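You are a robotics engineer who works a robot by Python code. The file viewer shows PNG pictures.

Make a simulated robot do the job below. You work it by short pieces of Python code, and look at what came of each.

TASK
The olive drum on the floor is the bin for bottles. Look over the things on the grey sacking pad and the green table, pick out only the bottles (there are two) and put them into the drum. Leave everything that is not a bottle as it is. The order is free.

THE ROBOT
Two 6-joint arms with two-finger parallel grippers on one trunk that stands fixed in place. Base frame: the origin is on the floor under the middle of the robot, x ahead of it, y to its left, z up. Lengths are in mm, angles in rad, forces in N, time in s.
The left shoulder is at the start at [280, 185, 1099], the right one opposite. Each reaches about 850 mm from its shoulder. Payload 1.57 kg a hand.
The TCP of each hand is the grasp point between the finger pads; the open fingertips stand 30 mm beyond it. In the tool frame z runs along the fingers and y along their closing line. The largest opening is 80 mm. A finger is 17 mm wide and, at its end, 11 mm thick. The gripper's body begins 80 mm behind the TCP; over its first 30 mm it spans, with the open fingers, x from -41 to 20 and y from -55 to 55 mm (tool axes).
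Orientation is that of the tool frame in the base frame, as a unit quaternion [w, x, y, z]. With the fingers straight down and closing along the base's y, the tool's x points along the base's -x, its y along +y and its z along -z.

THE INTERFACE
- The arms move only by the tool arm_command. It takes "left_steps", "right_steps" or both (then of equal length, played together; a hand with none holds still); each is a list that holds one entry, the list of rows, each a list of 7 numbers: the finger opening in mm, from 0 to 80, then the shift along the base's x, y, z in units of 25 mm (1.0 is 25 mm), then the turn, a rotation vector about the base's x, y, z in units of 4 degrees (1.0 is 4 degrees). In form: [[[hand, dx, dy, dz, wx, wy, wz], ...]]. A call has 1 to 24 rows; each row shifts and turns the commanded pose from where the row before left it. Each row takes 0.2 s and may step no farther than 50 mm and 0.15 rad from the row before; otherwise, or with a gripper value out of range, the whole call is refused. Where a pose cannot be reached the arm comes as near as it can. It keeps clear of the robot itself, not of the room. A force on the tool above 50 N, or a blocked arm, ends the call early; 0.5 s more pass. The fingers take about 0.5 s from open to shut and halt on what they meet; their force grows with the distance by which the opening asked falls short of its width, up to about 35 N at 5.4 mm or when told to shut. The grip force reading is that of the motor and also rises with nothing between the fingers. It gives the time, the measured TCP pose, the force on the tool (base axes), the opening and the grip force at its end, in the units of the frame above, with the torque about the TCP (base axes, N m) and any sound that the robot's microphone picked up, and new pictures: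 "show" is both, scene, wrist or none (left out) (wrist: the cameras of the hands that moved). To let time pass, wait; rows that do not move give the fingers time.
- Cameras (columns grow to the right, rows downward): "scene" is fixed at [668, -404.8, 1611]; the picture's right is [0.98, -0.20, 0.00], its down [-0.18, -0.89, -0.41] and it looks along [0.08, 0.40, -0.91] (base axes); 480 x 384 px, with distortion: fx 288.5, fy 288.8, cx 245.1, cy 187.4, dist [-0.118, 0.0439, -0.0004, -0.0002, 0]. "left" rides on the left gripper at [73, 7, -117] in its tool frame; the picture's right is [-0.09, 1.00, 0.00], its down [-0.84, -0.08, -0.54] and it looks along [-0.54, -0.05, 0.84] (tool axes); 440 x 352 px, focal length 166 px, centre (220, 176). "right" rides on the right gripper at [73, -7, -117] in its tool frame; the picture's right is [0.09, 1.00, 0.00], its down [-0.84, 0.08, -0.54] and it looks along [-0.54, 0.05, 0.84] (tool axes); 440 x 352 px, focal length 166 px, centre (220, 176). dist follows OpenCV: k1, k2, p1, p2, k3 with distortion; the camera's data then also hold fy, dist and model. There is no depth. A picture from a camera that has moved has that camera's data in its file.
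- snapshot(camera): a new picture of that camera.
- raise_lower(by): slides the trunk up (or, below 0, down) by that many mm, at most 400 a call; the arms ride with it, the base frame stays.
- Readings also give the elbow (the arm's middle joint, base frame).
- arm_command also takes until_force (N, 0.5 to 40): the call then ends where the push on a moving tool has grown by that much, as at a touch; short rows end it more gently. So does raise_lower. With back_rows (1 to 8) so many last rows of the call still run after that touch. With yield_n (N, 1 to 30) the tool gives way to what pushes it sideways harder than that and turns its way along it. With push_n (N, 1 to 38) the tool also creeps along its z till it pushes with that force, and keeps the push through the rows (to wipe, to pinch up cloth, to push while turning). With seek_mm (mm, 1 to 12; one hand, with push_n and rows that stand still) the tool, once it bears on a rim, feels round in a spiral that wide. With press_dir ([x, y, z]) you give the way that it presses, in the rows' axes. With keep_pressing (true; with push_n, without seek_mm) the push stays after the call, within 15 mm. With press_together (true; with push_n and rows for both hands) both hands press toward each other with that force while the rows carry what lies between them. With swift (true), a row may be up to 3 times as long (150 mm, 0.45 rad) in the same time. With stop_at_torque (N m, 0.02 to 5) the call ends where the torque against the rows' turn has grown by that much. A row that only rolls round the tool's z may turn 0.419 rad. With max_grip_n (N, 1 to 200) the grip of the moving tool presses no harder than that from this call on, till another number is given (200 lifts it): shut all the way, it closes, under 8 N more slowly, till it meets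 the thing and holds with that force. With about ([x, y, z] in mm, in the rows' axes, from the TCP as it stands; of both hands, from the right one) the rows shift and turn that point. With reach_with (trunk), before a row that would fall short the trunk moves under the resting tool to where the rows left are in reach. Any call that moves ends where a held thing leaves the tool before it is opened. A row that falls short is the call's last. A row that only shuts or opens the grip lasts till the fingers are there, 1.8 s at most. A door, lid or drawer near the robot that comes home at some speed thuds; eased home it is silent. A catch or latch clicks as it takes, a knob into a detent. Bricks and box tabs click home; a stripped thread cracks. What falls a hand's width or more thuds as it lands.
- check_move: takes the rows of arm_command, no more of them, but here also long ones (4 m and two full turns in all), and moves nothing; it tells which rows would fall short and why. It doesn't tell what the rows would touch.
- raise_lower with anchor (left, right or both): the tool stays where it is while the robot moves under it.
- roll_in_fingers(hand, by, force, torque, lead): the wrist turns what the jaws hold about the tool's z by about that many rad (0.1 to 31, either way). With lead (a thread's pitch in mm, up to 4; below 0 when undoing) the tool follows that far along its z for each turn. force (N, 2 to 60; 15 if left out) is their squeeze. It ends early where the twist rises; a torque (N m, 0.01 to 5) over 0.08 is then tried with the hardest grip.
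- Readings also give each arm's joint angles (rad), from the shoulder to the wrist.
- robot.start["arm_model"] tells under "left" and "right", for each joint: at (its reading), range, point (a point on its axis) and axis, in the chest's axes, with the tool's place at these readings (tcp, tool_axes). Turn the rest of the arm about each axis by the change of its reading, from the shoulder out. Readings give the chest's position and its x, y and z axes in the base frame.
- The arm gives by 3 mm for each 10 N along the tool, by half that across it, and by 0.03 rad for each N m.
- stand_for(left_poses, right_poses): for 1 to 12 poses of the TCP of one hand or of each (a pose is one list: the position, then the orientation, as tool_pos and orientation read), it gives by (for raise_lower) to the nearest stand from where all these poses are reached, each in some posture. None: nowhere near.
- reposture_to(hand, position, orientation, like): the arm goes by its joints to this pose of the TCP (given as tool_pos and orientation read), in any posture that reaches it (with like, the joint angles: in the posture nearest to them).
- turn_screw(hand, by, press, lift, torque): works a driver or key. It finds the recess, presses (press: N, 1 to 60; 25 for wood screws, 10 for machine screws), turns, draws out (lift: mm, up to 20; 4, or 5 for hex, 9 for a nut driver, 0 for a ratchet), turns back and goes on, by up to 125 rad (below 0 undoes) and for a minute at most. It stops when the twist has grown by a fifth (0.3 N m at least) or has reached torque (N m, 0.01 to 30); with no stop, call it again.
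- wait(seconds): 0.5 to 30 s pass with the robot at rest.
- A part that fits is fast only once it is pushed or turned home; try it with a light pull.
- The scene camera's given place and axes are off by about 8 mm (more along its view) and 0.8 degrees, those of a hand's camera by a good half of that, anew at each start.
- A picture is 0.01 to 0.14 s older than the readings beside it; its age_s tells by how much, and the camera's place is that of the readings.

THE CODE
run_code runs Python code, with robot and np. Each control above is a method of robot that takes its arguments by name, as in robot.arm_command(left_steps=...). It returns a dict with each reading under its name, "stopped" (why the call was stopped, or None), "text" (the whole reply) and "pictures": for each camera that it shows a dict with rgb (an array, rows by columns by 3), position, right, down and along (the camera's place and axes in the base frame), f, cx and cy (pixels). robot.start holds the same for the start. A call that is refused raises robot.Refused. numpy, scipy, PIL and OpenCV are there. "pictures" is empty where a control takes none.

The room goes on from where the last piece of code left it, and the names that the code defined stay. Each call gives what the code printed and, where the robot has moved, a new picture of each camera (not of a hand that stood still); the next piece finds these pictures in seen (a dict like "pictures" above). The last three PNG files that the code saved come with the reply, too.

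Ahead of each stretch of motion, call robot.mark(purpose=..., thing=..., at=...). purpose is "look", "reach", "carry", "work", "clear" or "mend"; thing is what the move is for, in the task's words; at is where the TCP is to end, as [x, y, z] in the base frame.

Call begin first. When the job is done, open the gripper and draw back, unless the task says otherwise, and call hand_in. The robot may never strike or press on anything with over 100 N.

Request:
begin()

```text
The code runs in /workdir/runs/start0.
t: 0.0
left_tool_pos: [595.4, 131.1, 1055.1]
left_orientation: [0.001, -0.001, 1.0, 0.0]
left_wrist_force: [-0.3, 0.5, -0.1]
left_wrist_torque: [0.02, 0.02, -0.01]
left_gripper_width: 80.1
left_gripper_force: 0.1
left_joint angles: [-0.171, 0.084, 0.0, 2.115, 0.0, 0.942, 0.171]
left_elbow: [341.0, 173.8, 1421.6]
right_tool_pos: [537.5, -286.0, 1011.5]
right_orientation: [0.0, 0.0, 1.0, 0.0]
right_wrist_force: [0.0, 1.2, 0.2]
right_wrist_torque: [0.0, -0.01, 0.0]
right_gripper_width: 80.0
right_gripper_force: 0.0
right_joint angles: [0.374, 0.047, 0.0, 2.339, 0.0, 0.756, -0.374]
right_elbow: [325.4, -204.0, 1423.1]
trunk travel left (down, up): [-694.0, 296.0]
chest position: [280.0, -0.6, 1098.5]
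chest axes: [[1.0, 0.0004, -0.0001], [-0.0004, 1.0, 0.0], [0.0001, 0.0, 1.0]]
at 0 s; pictures: scene, right, left
```

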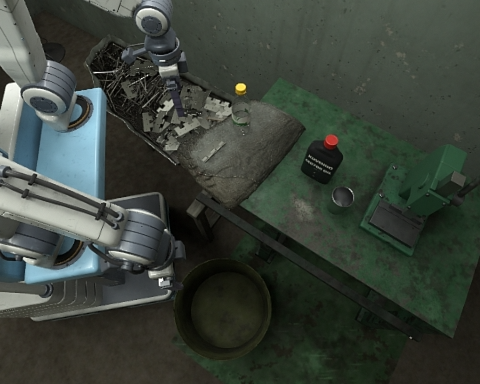

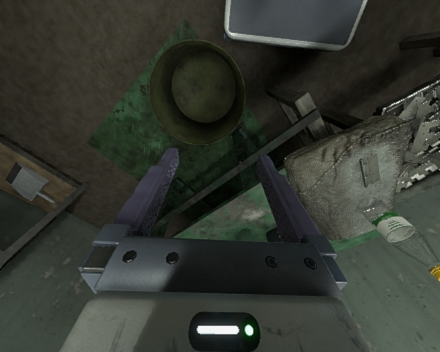

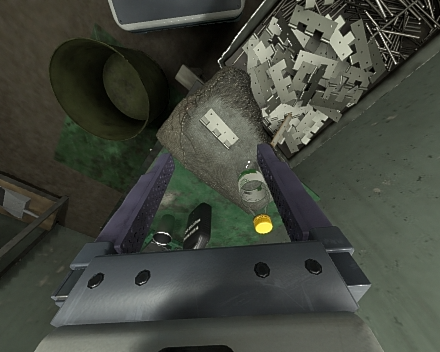

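```python
from PIL import Image
import cv2
S=robot.start
print(S.keys())
for k,p in S['pictures'].items():
    print(k,{a:b for a,b in p.items() if a!='rgb'})
    Image.fromarray(p['rgb']).resize((p['rgb'].shape[1]*3,p['rgb'].shape[0]*3),Image.LANCZOS).save(f'{k}0.png')
print(S['arm_model'])
```

```text
dict_keys(['stopped', 'text', 't', 'left_tool_pos', 'left_orientation', 'left_wrist_force', 'left_wrist_torque', 'left_gripper_width', 'left_gripper_force', 'left_joint angles', 'left_elbow', 'right_tool_pos', 'right_orientation', 'right_wrist_force', 'right_wrist_torque', 'right_gripper_width', 'right_gripper_force', 'right_joint angles', 'right_elbow', 'trunk travel left (down, up)', 'chest position', 'chest axes', 'pictures', 'arm_model'])
scene {'position': array([ 668. , -404.8, 1611. ]), 'right': array([ 0.9804, -0.1968,  0.    ]), 'down': array([-0.1794, -0.8934, -0.4119]), 'along': array([ 0.0811,  0.4039, -0.9112]), 'f': 288.5, 'cx': 245.1, 'cy': 187.4, 'fy': 288.8, 'dist': array([-0.118 ,  0.0439, -0.0004, -0.0002,  0.    ]), 'model': 'radial', 'age_s': 0.117}
right {'position': array([ 463. , -291.8, 1131.6]), 'right': array([-0.0919,  0.9958,  0.0012]), 'down': array([0.8366, 0.0765, 0.5423]), 'along': array([ 0.54  ,  0.0509, -0.8402]), 'f': 166.0, 'cx': 220.0, 'cy': 176.0, 'age_s': 0.129}
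left {'position': array([ 522.,  136., 1171.]), 'right': array([ 9.160e-02,  9.958e-01, -2.000e-04]), 'down': array([ 0.8376, -0.0769,  0.541 ]), 'along': array([ 0.5387, -0.0497, -0.8411]), 'f': 166.0, 'cx': 220.0, 'cy': 176.0, 'age_s': 0.131}
{'left': {'at': [-0.17052, 0.08412, 0.0, 2.11534, 0.0, 0.94195, 0.17087], 'range': [[-1.95477, 1.95477], [-0.31416, 2.70526], [0.0, 0.0], [0.03491, 2.56563], [-2.86234, 2.86234], [-2.00713, 2.00713], [-3.00197, 3.00197]], 'point': [[-0.1, 185.0, -99.9], [-0.1, 185.0, 0.1], [8.1, 183.6, 98.3], [61.9, 174.3, 324.6], [156.8, 158.0, 298.5], [314.8, 130.8, 182.0], [314.8, 130.8, 112.0]], 'axis': [[-0.0001, 0.0, 1.0], [0.1696, 0.9855, 0.0], [0.0, 0.0, 0.0], [0.1696, 0.9855, 0.0], [-0.7972, 0.1372, 0.588], [0.1697, 0.9855, 0.0], [-0.0004, 0.0, 1.0]], 'slides': [False, False, False, False, False, False, False], 'tcp': [314.9, 130.8, -43.0], 'tool_axes': [[-1.0, -0.0004, -0.0004], [-0.0004, 1.0, 0.0], [0.0004, 0.0, -1.0]]}, 'right': {'at': [0.3728, 0.04712, 0.0, 2.33926, 0.0, 0.75503, -0.37315], 'range': [[-1.95477, 1.95477], [-0.31416, 2.70526], [0.0, 0.0], [0.03491, 2.56563], [-2.86234, 2.86234], [-2.00713, 2.00713], [-3.00197, 3.00197]], 'point': [[-0.1, -185.0, -99.9], [-0.1, -185.0, 0.1], [4.2, -186.7, 98.6], [47.3, -203.5, 326.7], [130.9, -236.2, 283.1], [257.4, -285.7, 138.8], [257.4, -285.7, 68.8]], 'axis': [[0.0001, 0.0, -1.0], [0.3643, 0.9313, 0.0], [0.0, 0.0, 0.0], [0.3643, 0.9313, 0.0], [0.6383, -0.2497, -0.7282], [0.3642, 0.9313, 0.0], [0.0002, -0.0001, -1.0]], 'slides': [False, False, False, False, False, False, False], 'tcp': [257.5, -285.7, -86.2], 'tool_axes': [[-1.0, -0.0004, -0.0002], [-0.0004, 1.0, -0.0001], [0.0002, -0.0001, -1.0]]}}
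at 0 s; pictures: scene0.png, right0.png, left0.png
```

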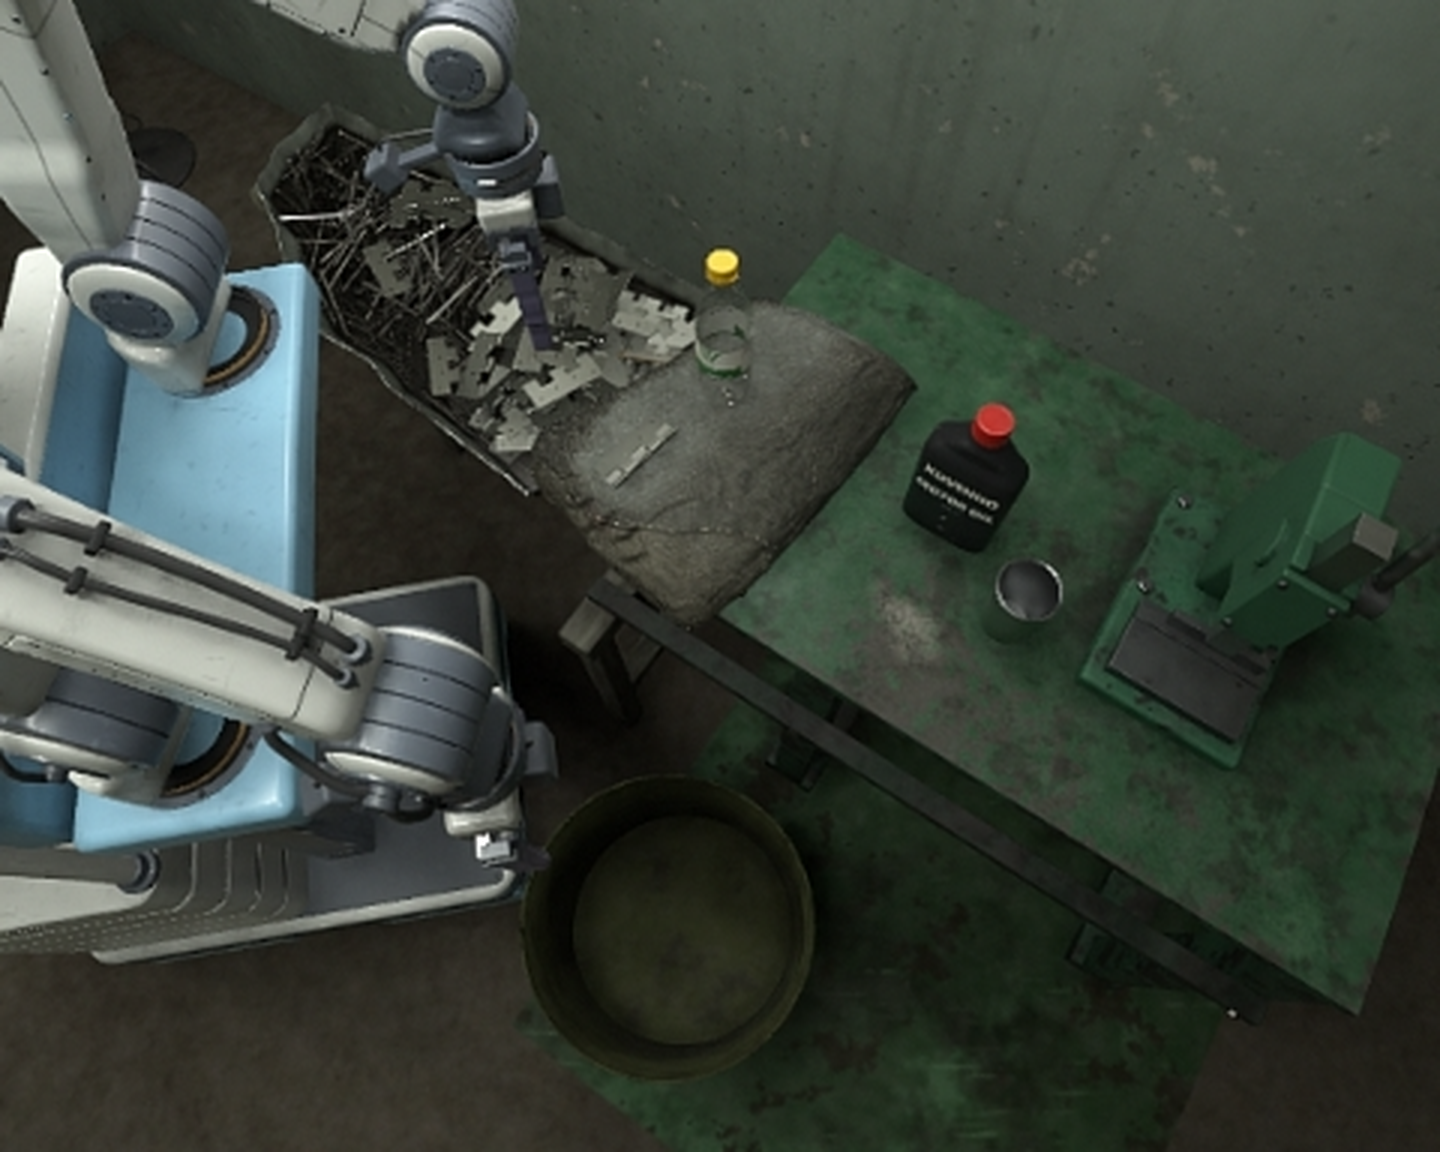

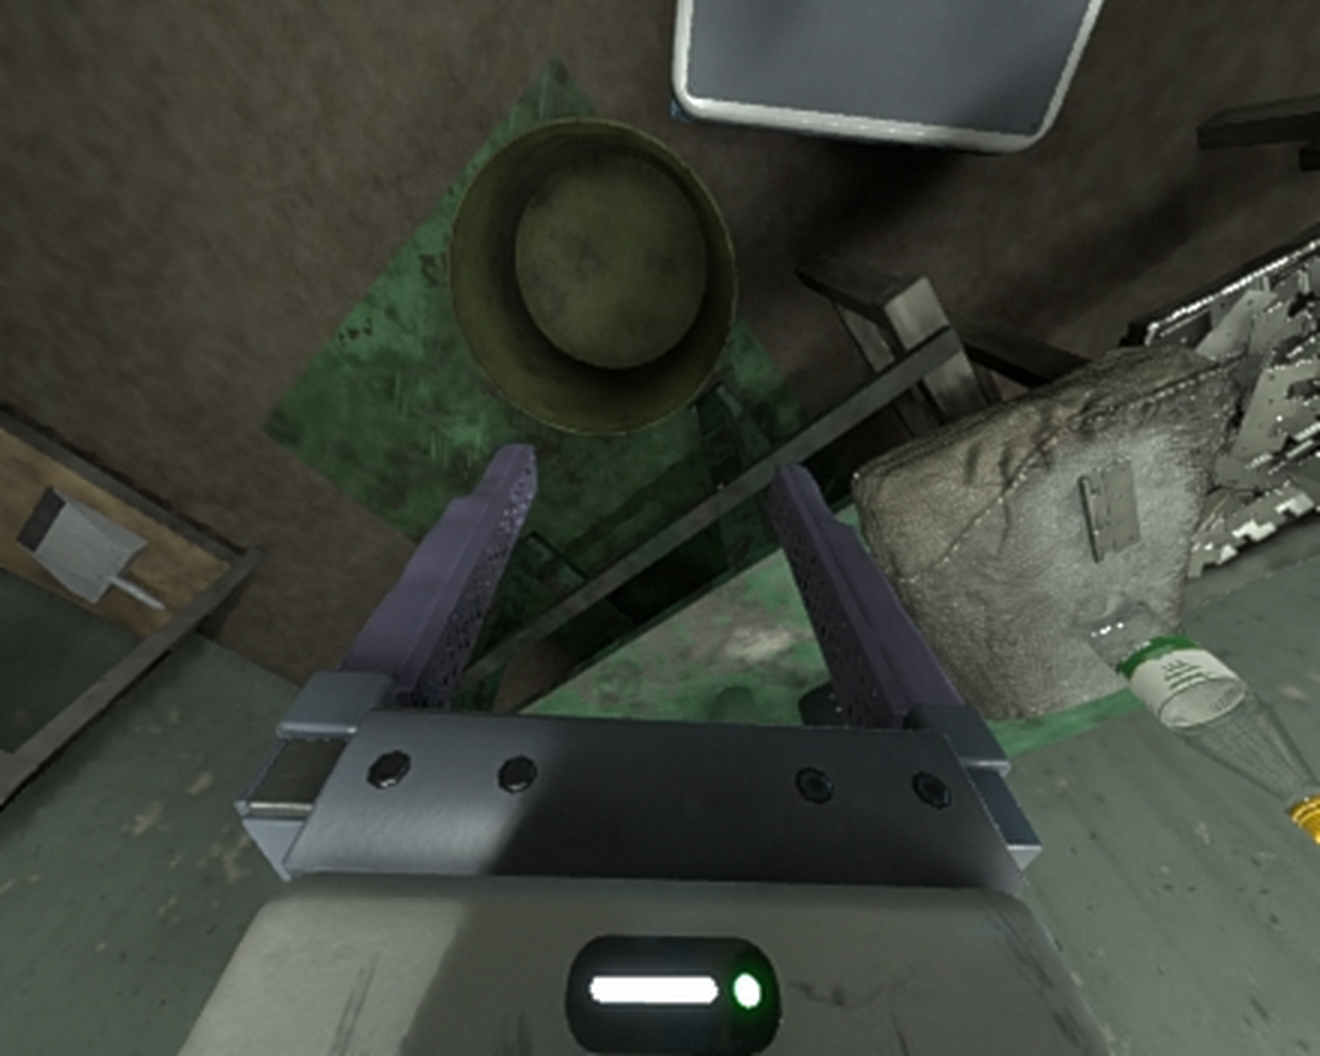

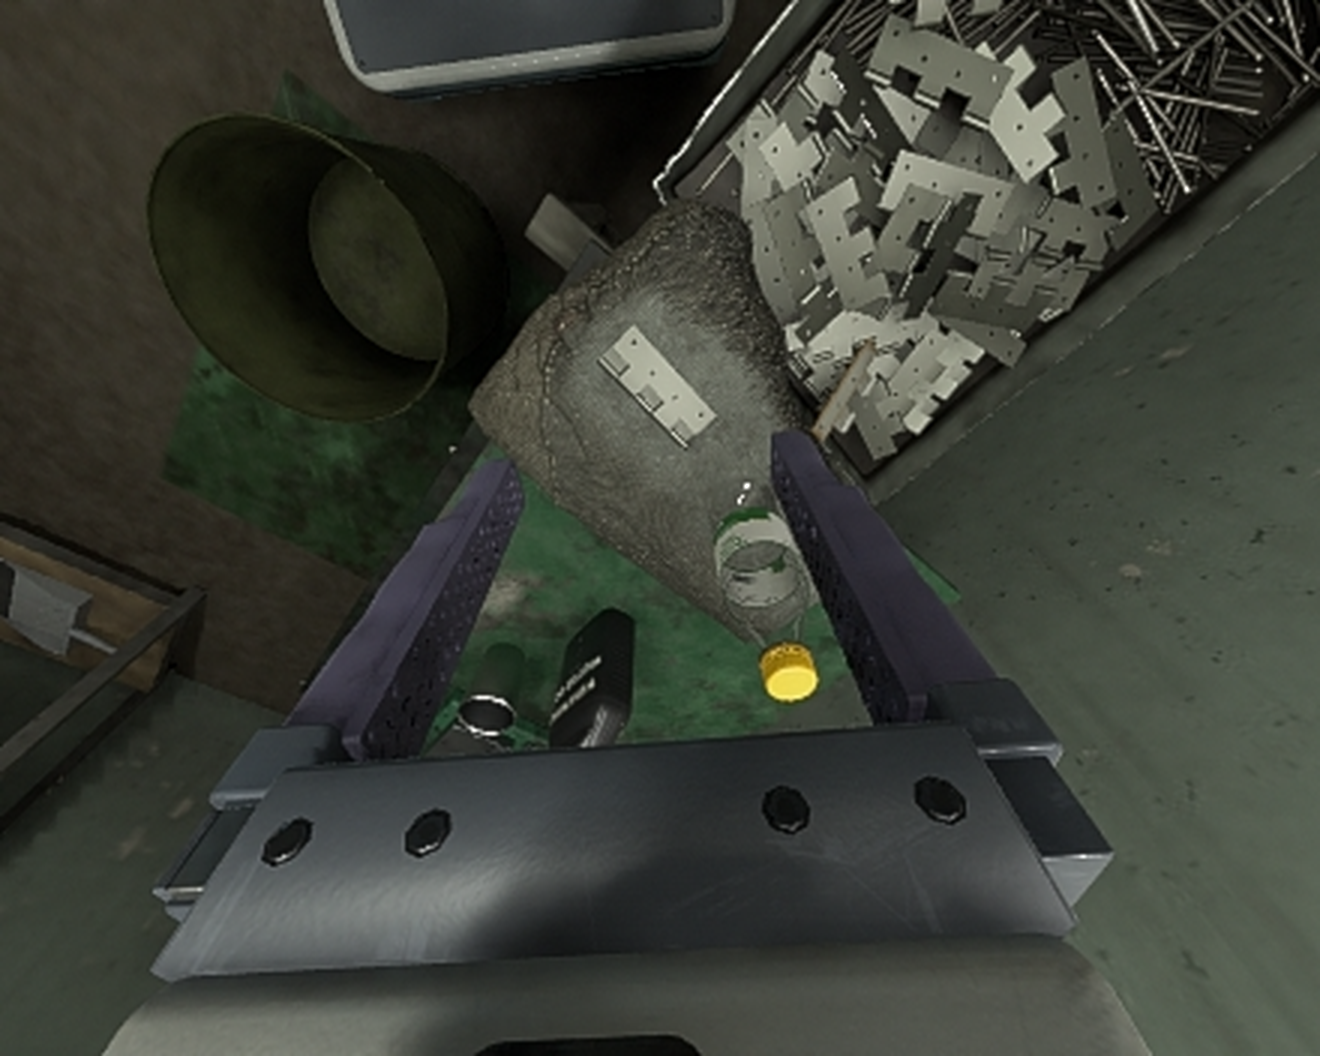

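```python
def crop(p,box,s,name,gain=1.0):
    im=Image.fromarray(np.clip((p['rgb']/255.)**(1/gain)*255,0,255).astype(np.uint8)).crop(box)
    im=im.resize((im.width*s,im.height*s),Image.BICUBIC)
    a=np.array(im)
    st=10
    for x in range((box[0]//st+1)*st,box[2],st):
        X=int((x+0.5-box[0])*s)
        cv2.line(a,(X,0),(X,8),(255,255,0),1); cv2.putText(a,str(x),(X-12,20),0,0.4,(255,255,0),1)
    for y in range((box[1]//st+1)*st,box[3],st):
        Y=int((y+0.5-box[1])*s)
        cv2.line(a,(0,Y),(8,Y),(255,255,0),1); cv2.putText(a,str(y),(10,Y+4),0,0.4,(255,255,0),1)
    Image.fromarray(a).save(name)
def ray(p,u,v):
    K=np.array([[p['f'],0,p['cx']],[0,p.get('fy',p['f']),p['cy']],[0,0,1]])
    d=np.array(p.get('dist',np.zeros(5)),float)
    x,y=cv2.undistortPoints(np.array([[[u,v]]],float),K,d)[0,0]
    r=x*p['right']+y*p['down']+p['along']
    return np.array(p['position'],float),r/np.linalg.norm(r)
def proj(p,P):
    K=np.array([[p['f'],0,p['cx']],[0,p.get('fy',p['f']),p['cy']],[0,0,1]])
    d=np.array(p.get('dist',np.zeros(5)),float)
    Q=(np.atleast_2d(np.array(P,float))-p['position'])@np.array([p['right'],p['down'],p['along']]).T
    return cv2.projectPoints(Q,np.zeros(3),np.zeros(3),K,d)[0][:,0]
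def tri(*rays):
    A=np.zeros((3,3));b=np.zeros(3)
    for o,d in rays:
        M=np.eye(3)-np.outer(d,d);A+=M;b+=M@o
    P=np.linalg.solve(A,b)
    return P,[round(float(np.linalg.norm(np.cross(P-o,d))),1) for o,d in rays]
def atz(p,u,v,z):
    o,d=ray(p,u,v);return o+d*(z-o[2])/d[2]
P0=S['pictures']
crop(P0['scene'],(215,70,375,230),7,'a.png',1.4)
crop(P0['left'],(130,130,310,260),7,'b.png',1.4)
crop(P0['right'],(320,170,440,300),8,'c.png',1.2)
```

```text
at 0 s; pictures: a.png, b.png, c.png
```

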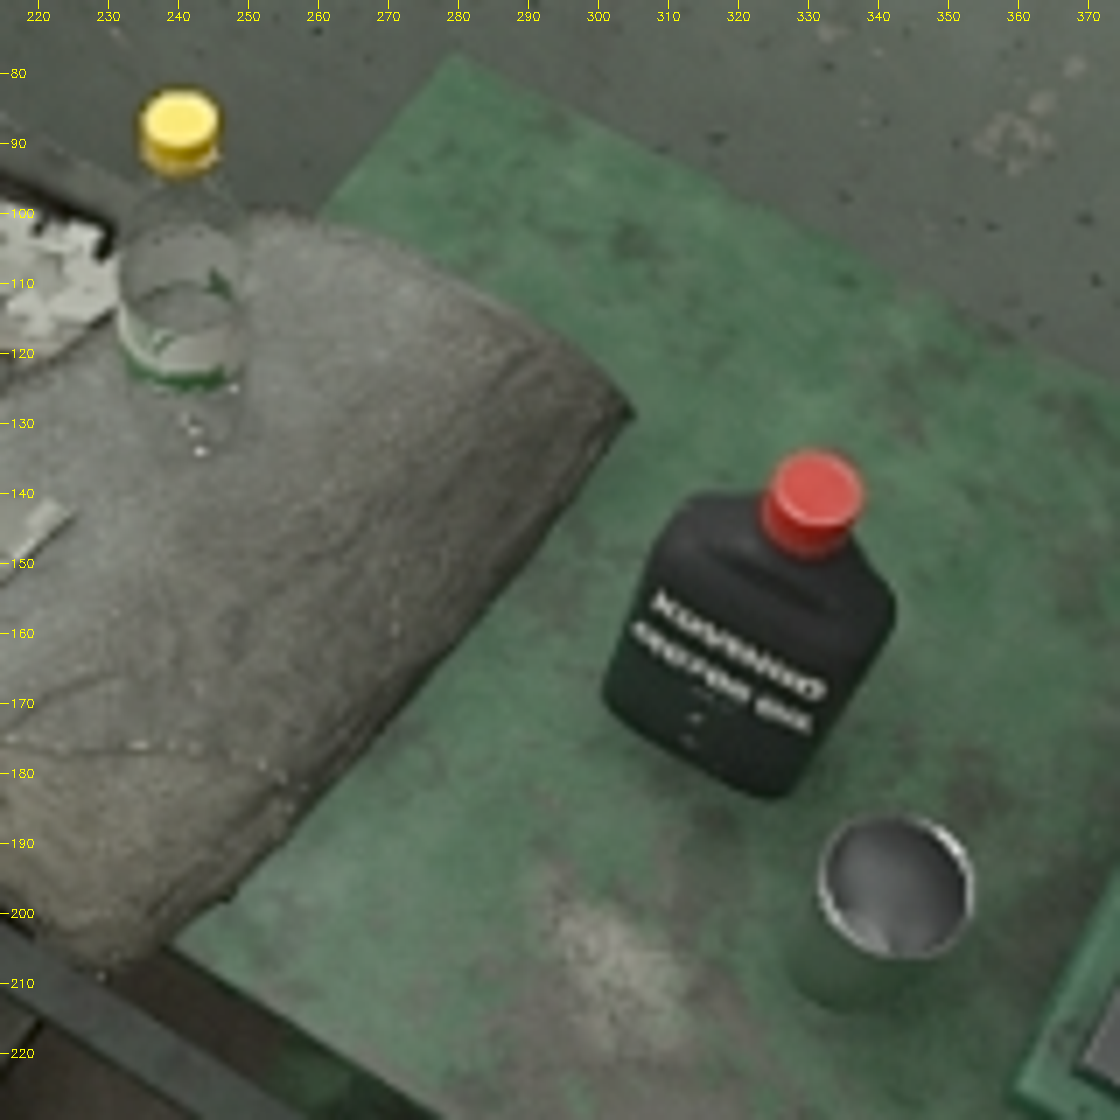

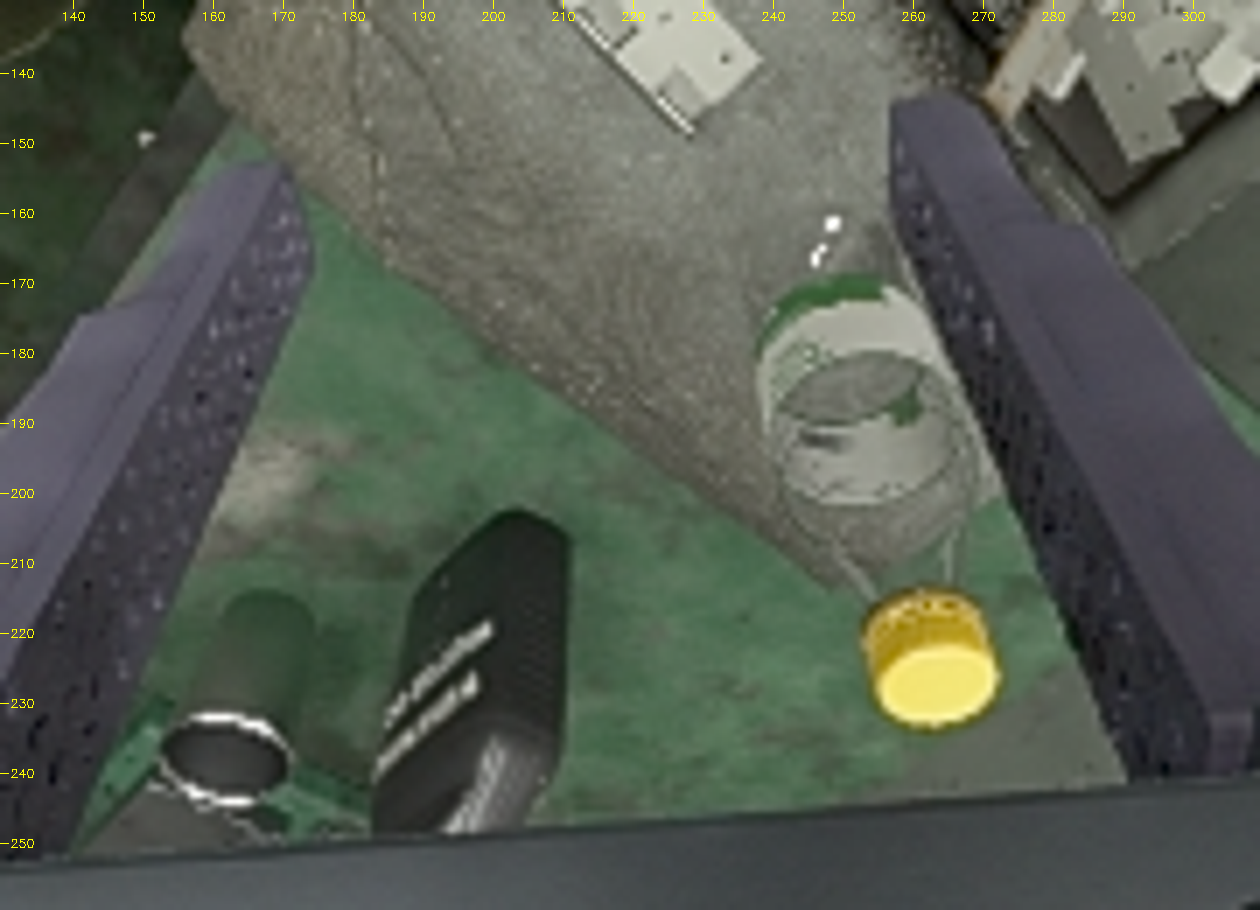

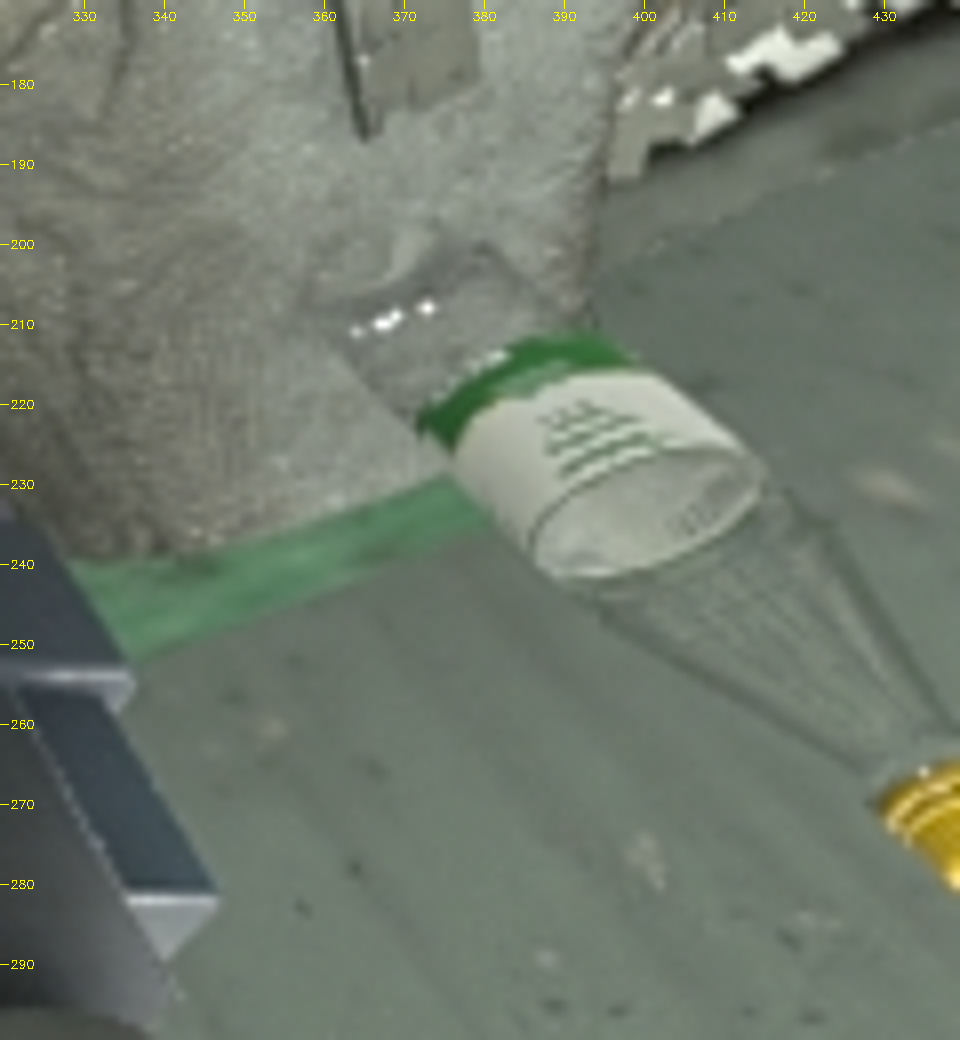

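```python
sc,L,R=P0['scene'],P0['left'],P0['right']
print('yellow cap top',tri(ray(sc,240.3,86.5),ray(L,263.3,227.3)))
print('label top', tri(ray(sc,240.5,109.5),ray(L,253,190.7),ray(R,400,233.5)))
print('hinge end', tri(ray(L,228,148),ray(R,365,186.3),ray(sc,225,143.3)))
print('tin top',tri(ray(sc,342.6,196),ray(L,162,238)))
print('pad corner',tri(ray(sc,305,128.5),ray(L,250,213.5)))
print('table corner',tri(ray(sc,279.5,77.3),ray(L,319.7,199.8)))
print('pad corner2',tri(ray(sc,230,208),ray(L,156,135),ray(R,284,159)))
for z in (700,720,740,760,780,800,850,900,950):
    print(z,atz(sc,331.3,139.6,z).round(),atz(sc,301,170,z).round(),atz(sc,326,183.5,z).round(), atz(L,203,202.5,z).round())
crop(sc,(160,245,290,375),8,'a.png',2)
crop(R,(135,25,260,155),8,'b.png',2)
crop(L,(40,25,180,150),8,'c.png',2)
```

```text
yellow cap top (array([772.90044457, 195.47068188, 969.87895617]), [4.8, 4.8])
label top (array([771.8743911 , 196.36886997, 860.37222168]), [7.7, 5.2, 3.4])
hinge end (array([704.35573369, 145.199108  , 755.98693197]), [5.3, 3.7, 8.5])
tin top (array([1036.84563022, -127.71194175,  774.17385057]), [4.5, 4.5])
pad corner (array([1034.14392482,  213.59149845,  676.29447192]), [0.1, 0.1])
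table corner (array([1004.33004258,  502.2720958 ,  662.8406471 ]), [7.6, 7.6])
pad corner2 (array([677.25501539, -69.07381048, 680.37602369]), [12.7, 7.0, 7.0])
700 [1110.  130.  700.] [959.  27. 700.] [1031.  -42.  700.] [936.  34. 700.]
720 [1100.  118.  720.] [952.  17. 720.] [1023.  -50.  720.] [918.  38. 720.]
740 [1090.  106.  740.] [946.   8. 740.] [1015.  -58.  740.] [901.  42. 740.]
760 [1080.   95.  760.] [940.  -2. 760.] [1007.  -66.  760.] [883.  47. 760.]
780 [1071.   83.  780.] [933. -11. 780.] [999. -74. 780.] [866.  51. 780.]
800 [1061.   71.  800.] [927. -21. 800.] [991. -82. 800.] [848.  55. 800.]
850 [1037.   42.  850.] [911. -44. 850.] [ 971. -102.  850.] [804.  66. 850.]
900 [1013.   12.  900.] [895. -68. 900.] [ 951. -122.  900.] [760.  77. 900.]
950 [988. -17. 950.] [879. -92. 950.] [ 932. -142.  950.] [716.  88. 950.]
at 0 s; pictures: a.png, b.png, c.png
```

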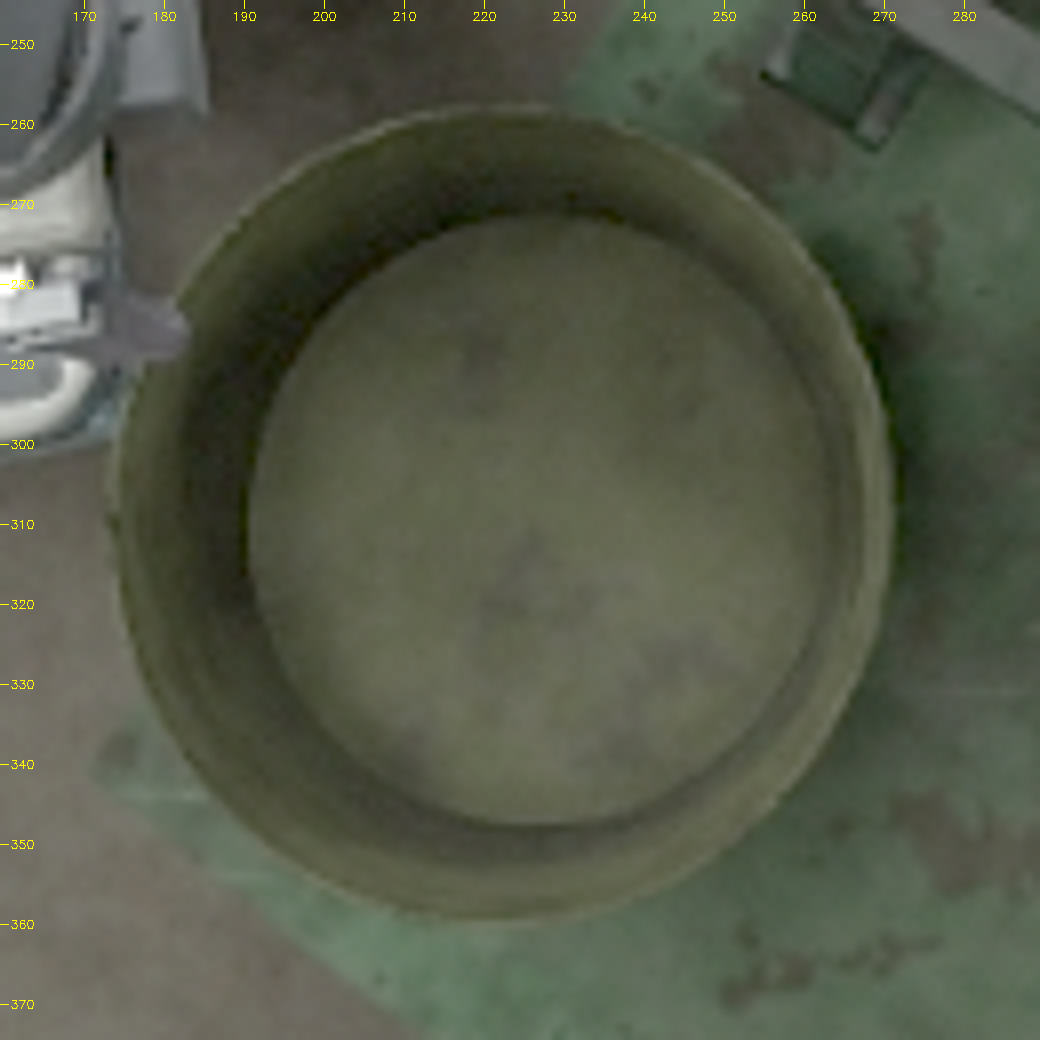

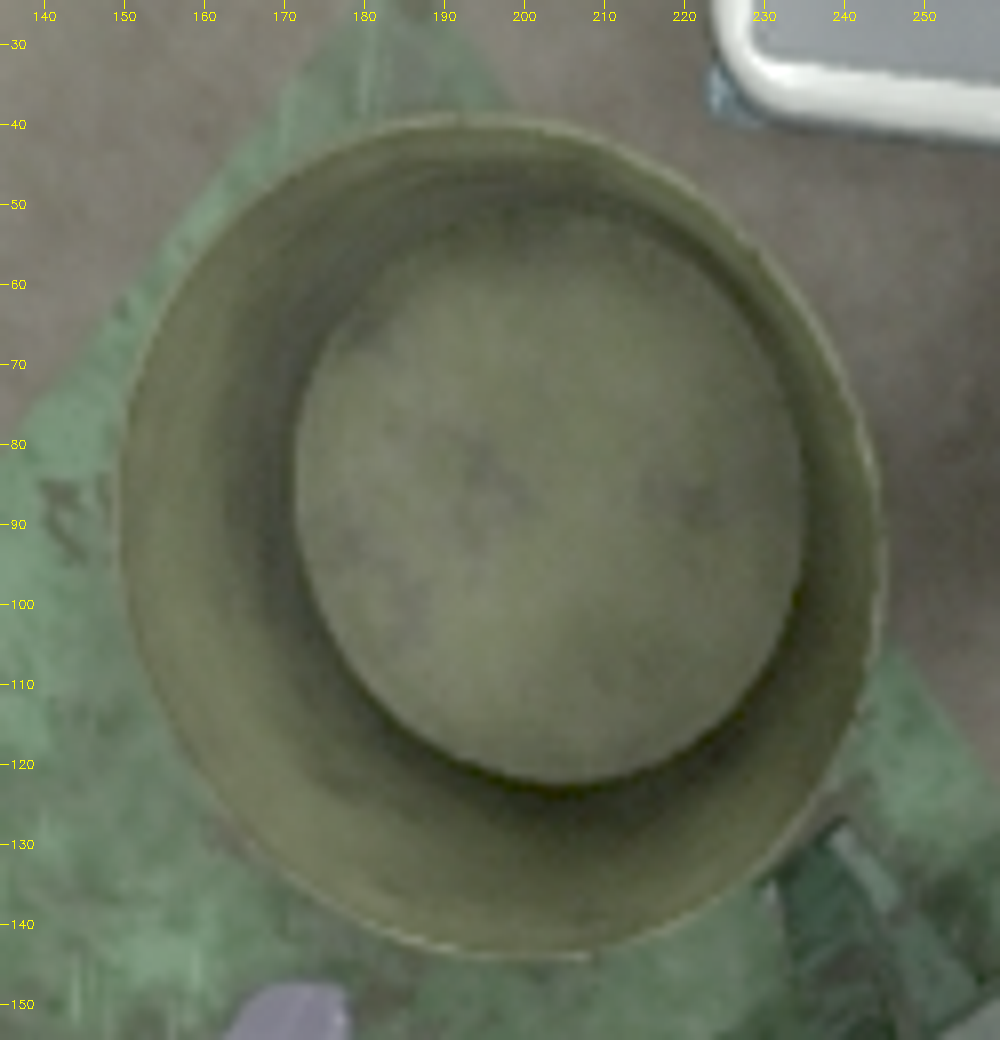

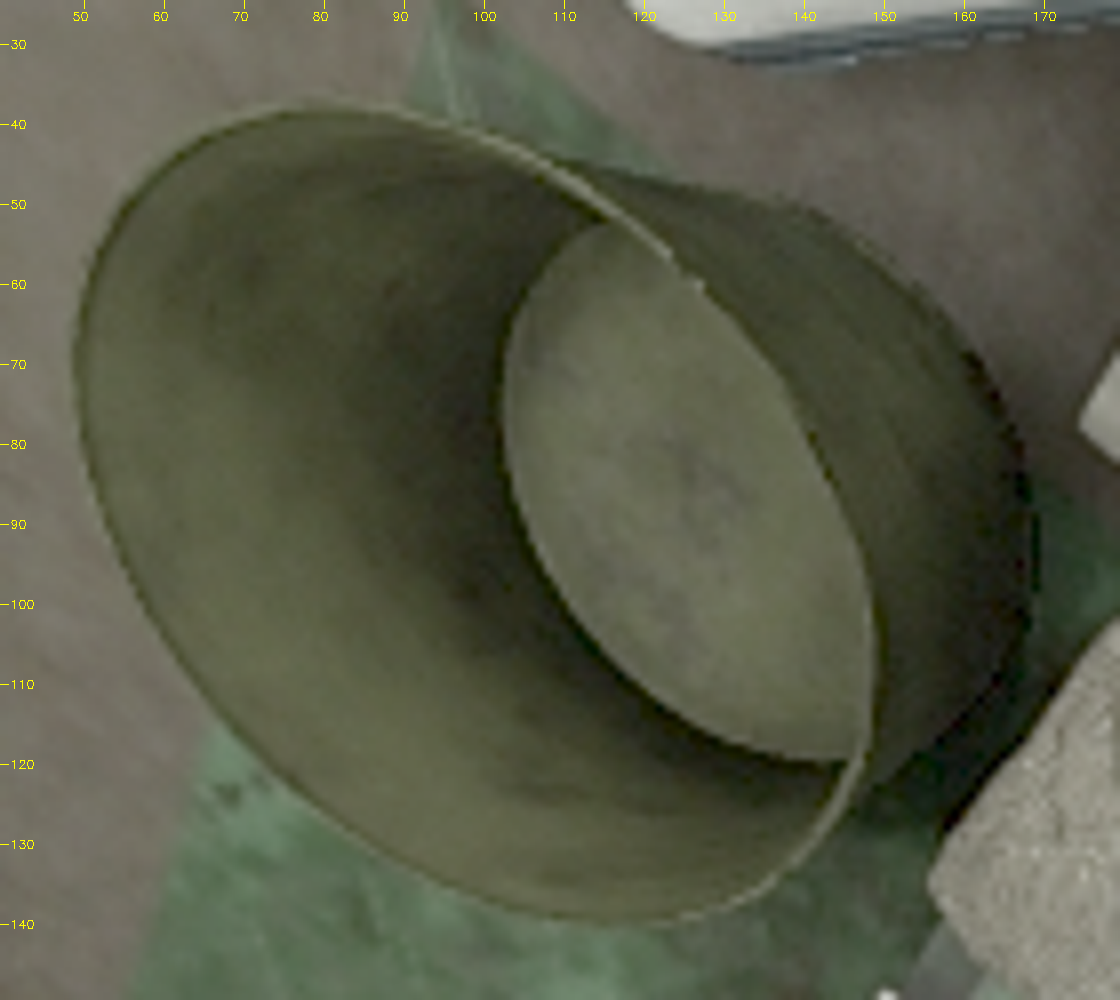

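```python
from scipy.optimize import least_squares
from scipy.spatial.transform import Rotation as Rot
def c2p(pts,box,s): return [((x/s)+box[0]-0.5,(y/s)+box[1]-0.5) for x,y in pts]
rim={'scene':c2p([(510,104),(350,141),(230,226),(110,500),(150,690),(260,838),(490,924),(700,866),(840,708),(893,510),(850,328),(720,170)],(160,245),8),
'right':c2p([(470,115),(300,168),(170,315),(117,530),(180,760),(330,907),(540,960),(760,876),(860,710),(885,560),(850,400),(760,250),(630,150)],(135,25),8),
'left':c2p([(330,105),(180,153),(78,350),(140,590),(300,800),(460,895),(630,923),(790,865),(877,660),(820,460),(700,287),(560,175),(450,124)],(40,25),8)}
bot={'scene':c2p([(560,213),(380,268),(247,520),(330,735),(540,825),(740,748),(830,520),(760,310)],(160,245),8),
'right':c2p([(294,490),(370,690),(560,785),(730,710),(806,510),(740,300),(560,205),(370,295)],(135,25),8),
'left':c2p([(590,228),(502,400),(570,610),(700,725),(830,760)],(40,25),8)}
pts={'ycap':{'scene':(240.3,86.5),'left':(263.3,227.3)},
'label':{'scene':(240.5,109.5),'left':(253,190.7),'right':(400,233.5)},
'hinge':{'left':(228,148),'right':(365,186.3),'scene':(225,143.3)},
'tin':{'scene':(342.6,196),'left':(162,238)},
'tcorner':{'scene':(279.5,77.3),'left':(319.7,199.8)},
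'matc':{'scene':(170.3,341.5),'left':(94.5,23),'right':(184.5,18.7)},
'spot':{'scene':(224.5,319),'left':(126,84.5),'right':(194.5,82.5)},
}
names=['scene','left','right']
def adj(p,v):
    q=dict(p);r=Rot.from_rotvec(v[3:6])
    q['position']=p['position']+v[:3]
    for k in('right','down','along'):q[k]=r.apply(p[k])
    return q
def res(x):
    cams={n:adj(P0[n],x[i*6:i*6+6]) for i,n in enumerate(names)}
    out=[]
    for i,n in enumerate(names):
        k=1 if n=='scene' else 0.55
        out+=list(x[i*6:i*6+3]/(6*k))+list(x[i*6+3:i*6+6]/(0.009*k))
    cx,cy,zr,rr,zb,rb=x[18:24]
    for D,z,r in((rim,zr,rr),(bot,zb,rb)):
        for n in D:
            for u,v in D[n]:
                P=atz(cams[n],u,v,z);out.append((np.hypot(P[0]-cx,P[1]-cy)-r)/4)
    for j,k in enumerate(pts):
        P=x[24+3*j:27+3*j]
        for n,uv in pts[k].items():
            out+=list((proj(cams[n],P)[0]-uv)/(0.6 if k not in('spot','matc') else 2))
    return np.array(out)
x0=np.r_[np.zeros(18),550,-400,400,200,10,200,np.concatenate([tri(*[ray(P0[n],*uv) for n,uv in pts[k].items()])[0] for k in pts])]
sol=least_squares(res,x0,x_scale=np.r_[[5,5,5,.01,.01,.01]*3,np.ones(len(x0)-18)*5])
np.set_printoptions(suppress=True,precision=3,linewidth=150)
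print(sol.cost,sol.x[:18].reshape(3,6),sol.x[18:24])
for j,k in enumerate(pts):print(k,sol.x[24+3*j:27+3*j])
C={n:adj(P0[n],sol.x[i*6:i*6+6]) for i,n in enumerate(names)}
s=C['scene']
for z in (650,660,670,680):
    print(z,atz(s,301,170,z).round(),atz(s,326,183.5,z).round(), atz(C['left'],203,202.5,z).round(),atz(s,335,213.7,z).round())
for z in (820,840,860,880,900):
    print(z,atz(s,331.3,139.6,z).round(),np.linalg.norm(atz(s,324.7,139.6,z)-atz(s,337.9,139.6,z)))
```

```text
10.584912890288775 [[-1.834 -2.256  0.53  -0.007  0.003  0.004]
 [ 0.839 -0.47  -1.444  0.003 -0.005  0.001]
 [-0.284  1.153  1.284  0.005 -0.002 -0.001]] [ 578.601 -367.217  401.014  192.379   57.631  184.671]
ycap [768.75  191.796 970.005]
label [767.256 191.191 865.616]
hinge [701.725 141.634 760.591]
tin [1036.321 -130.239  771.558]
tcorner [995.398 491.381 670.135]
matc [ 276.92  -472.479   49.157]
spot [ 550.95  -420.192   48.188]
650 [967.  41. 650.] [1044.  -31.  650.] [984.  24. 650.] [1040. -150.  650.]
660 [964.  36. 660.] [1040.  -35.  660.] [975.  26. 660.] [1036. -153.  660.]
670 [961.  32. 670.] [1036.  -39.  670.] [966.  28. 670.] [1032. -156.  670.]
680 [958.  27. 680.] [1032.  -43.  680.] [957.  30. 680.] [1028. -158.  680.]
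820 [1044.   51.  820.] 44.30654110019196
840 [1034.   39.  840.] 43.1870243262917
860 [1025.   28.  860.] 42.06750755239131
880 [1015.   16.  880.] 40.947990778490926
900 [1005.    5.  900.] 39.828474004590554
at 0 s; pictures: none, as the robot has not moved
```

```python
l=C['left'];r=C['right']
def t3(x,y):return ((x+.5)/3-.5,(y+.5)/3-.5)
print('tray corner',tri(ray(s,*t3(530,492)),ray(l,*t3(657,184)),ray(r,*t3(1146,330))))
for z in (700,740):
    print('tray edge',atz(s,*t3(325,335),z),atz(s,*t3(255,190),z),atz(l,*t3(795,0),z))
for z in (960,1000):
    print('chest',atz(s,*t3(305,265),z),atz(s,*t3(320,295),z),atz(s,*t3(300,815),z))
print('table edge',atz(s,238,204.5,672),atz(s,*t3(1358,1015),672))
print('bar end',tri(ray(s,*t3(597,588)),ray(r,*t3(955,337))))
print('bar end2',tri(ray(s,*t3(1234,1013)),ray(l,*t3(452,448))))
print('base corner',tri(ray(s,*t3(480,580)),ray(r,*t3(1035,143)),ray(l,*t3(722,38))))
SH=np.array([280,-185.6])
def ori(pos,tilt,sh=SH):
    az=np.arctan2(pos[1]-sh[1],pos[0]-sh[0])
    return Rot.from_euler('z',az)*Rot.from_euler('y',np.pi-np.radians(tilt))
def wxyz(R_):q=R_.as_quat();return [q[3],q[0],q[1],q[2]]
def pose(pos,tilt):return [float(v) for v in list(pos)+wxyz(ori(pos,tilt))]
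for nm,ps in {'black':[pose((1008,14,875),50)],'black lift':[pose((1000,12,930),50)],'drumB':[pose((650,-411,255),50)],'drumB+top':[pose((650,-411,255),50),pose((650,-411,700),50)],
 'clear':[pose((765,189,960),30)],'drumC':[pose((560,-370,255),30)],
 'all':[pose((1008,14,875),50),pose((650,-411,255),50),pose((765,189,960),30),pose((560,-370,255),30)]}.items():
    print(nm,robot.stand_for(right_poses=ps))
```

```text
tray corner (array([512.298, 136.149, 684.803]), [3.5, 3.9, 2.3])
tray edge [261.237 429.636 700.   ] [144.336 740.714 700.   ] [417.055 236.192 700.   ]
tray edge [279.006 392.92  740.   ] [167.235 690.347 740.   ] [426.066 227.617 740.   ]
chest [353.523 288.206 960.   ] [370.417 243.684 960.   ] [ 357.609 -263.329  960.   ]
chest [ 372.717  245.521 1000.   ] [ 388.575  203.732 1000.   ] [ 376.552 -272.153 1000.   ]
table edge [708.358 -56.786 672.   ] [1271.392 -617.266  672.   ]
bar end (array([562.306,  74.811, 508.964]), [1.1, 1.1])
bar end2 (array([1301.643, -644.274, -157.381]), [247.7, 247.7])
base corner (array([340.877, 238.282, 246.551]), [3.6, 2.8, 1.8])
black {'stopped': None, 'text': 'by: 0.0', 'by': 0.0, 'pictures': {}}
black lift {'stopped': None, 'text': 'by: 0.0', 'by': 0.0, 'pictures': {}}
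drumB {'stopped': None, 'text': 'by: -300.0', 'by': -300.0, 'pictures': {}}
drumB+top {'stopped': None, 'text': 'by: -300.0', 'by': -300.0, 'pictures': {}}
clear {'stopped': None, 'text': 'by: -200.0', 'by': -200.0, 'pictures': {}}
drumC {'stopped': None, 'text': 'by: -200.0', 'by': -200.0, 'pictures': {}}
all {'stopped': None, 'text': 'by: None', 'by': None, 'pictures': {}}
at 0 s; pictures: scene
```

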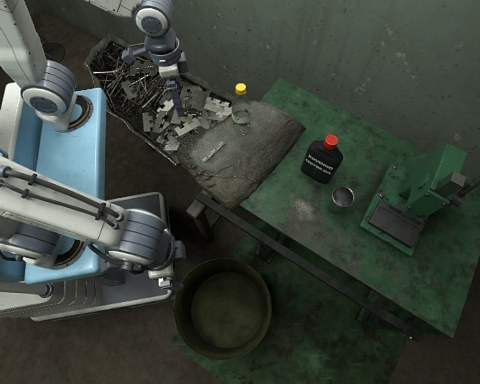

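```python
def Rq(q):return Rot.from_quat([q[1],q[2],q[3],q[0]])
def rows_from(p0,R0,wps):
    rows=[];p=np.array(p0,float);Rr=R0
    for g,pp,RR in wps:
        rows.append([float(g)]+[float(v) for v in (np.array(pp)-p)/25]+[float(v) for v in np.degrees((RR*Rr.inv()).as_rotvec())/4])
        p=np.array(pp,float);Rr=RR
    return rows
p0=S['right_tool_pos'];R0=Rq(S['right_orientation'])
u=np.array([299,-182.])/350
for rad,tilt in ((430,50),(400,50),(450,50),(430,45),(330,25)):
    xy=SH+u*rad
    zs=[1000,900,800,700,600,560,540,520,500,490,480,470,460,450,440,430,420,400,380,360]
    wps=[(80,[*xy,z],ori(xy,tilt)) for z in zs]
    o=robot.check_move(right_steps=[rows_from(p0,R0,wps)])
    print(rad,tilt,o['text'][:900]);
crop(sc,(0,20,200,200),6,'a.png',1.6)
crop(sc,(0,180,200,340),6,'b.png',1.6)
```

```text
430 50 right hand would fall short: row 1, 2, 3, 4, 5, 6, 7, 8, 9, 10, 11, 12, 13, 14, 15, 16, 17, 18, 19, 20 (row 1: the arm can't take that pose from this posture; short by 60.0 mm and 0.384 rad; the last pose is in reach with the trunk moved by -150.0 mm; with reach_with the robot looks for a place from which the rows are in reach)
400 50 right hand would fall short: row 1, 2, 3, 4, 5, 6, 7, 8, 9, 10, 11, 12, 13, 14, 15, 16, 17, 18, 19, 20 (row 1: joint 3 at its end (1 is at the shoulder); short by 54.0 mm and 0.419 rad; the last pose is in reach with the trunk moved by -150.0 mm; with reach_with the robot looks for a place from which the rows are in reach)
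450 50 right hand would fall short: row 1, 2, 3, 4, 5, 6, 7, 8, 9, 10, 11, 12, 13, 14, 15, 16, 17, 18, 19, 20 (row 1: the arm can't take that pose from this posture; short by 67.0 mm and 0.384 rad; the last pose is in reach with the trunk moved by -150.0 mm; with reach_with the robot looks for a place from which the rows are in reach)
430 45 right hand would fall short: row 1, 2, 3, 4, 5, 6, 7, 8, 9, 10, 11, 12, 13, 14, 15, 16, 17, 18, 19, 20 (row 1: the arm can't take that pose from this posture; short by 53.0 mm and 0.314 rad; the last pose is in reach with the trunk moved by -150.0 mm; with reach_with the robot looks for a place from which the rows are in reach)
330 25 right hand would fall short: row 2, 3, 4, 18, 19, 20 (row 2: joint 3 at its end (1 is at the shoulder); short by 71.0 mm and 0.0 rad; the last pose is in reach with the trunk moved by -100.0 mm; with reach_with the robot looks for a place from which the rows are in reach)
at 0 s; pictures: scene, a.png, b.png
```

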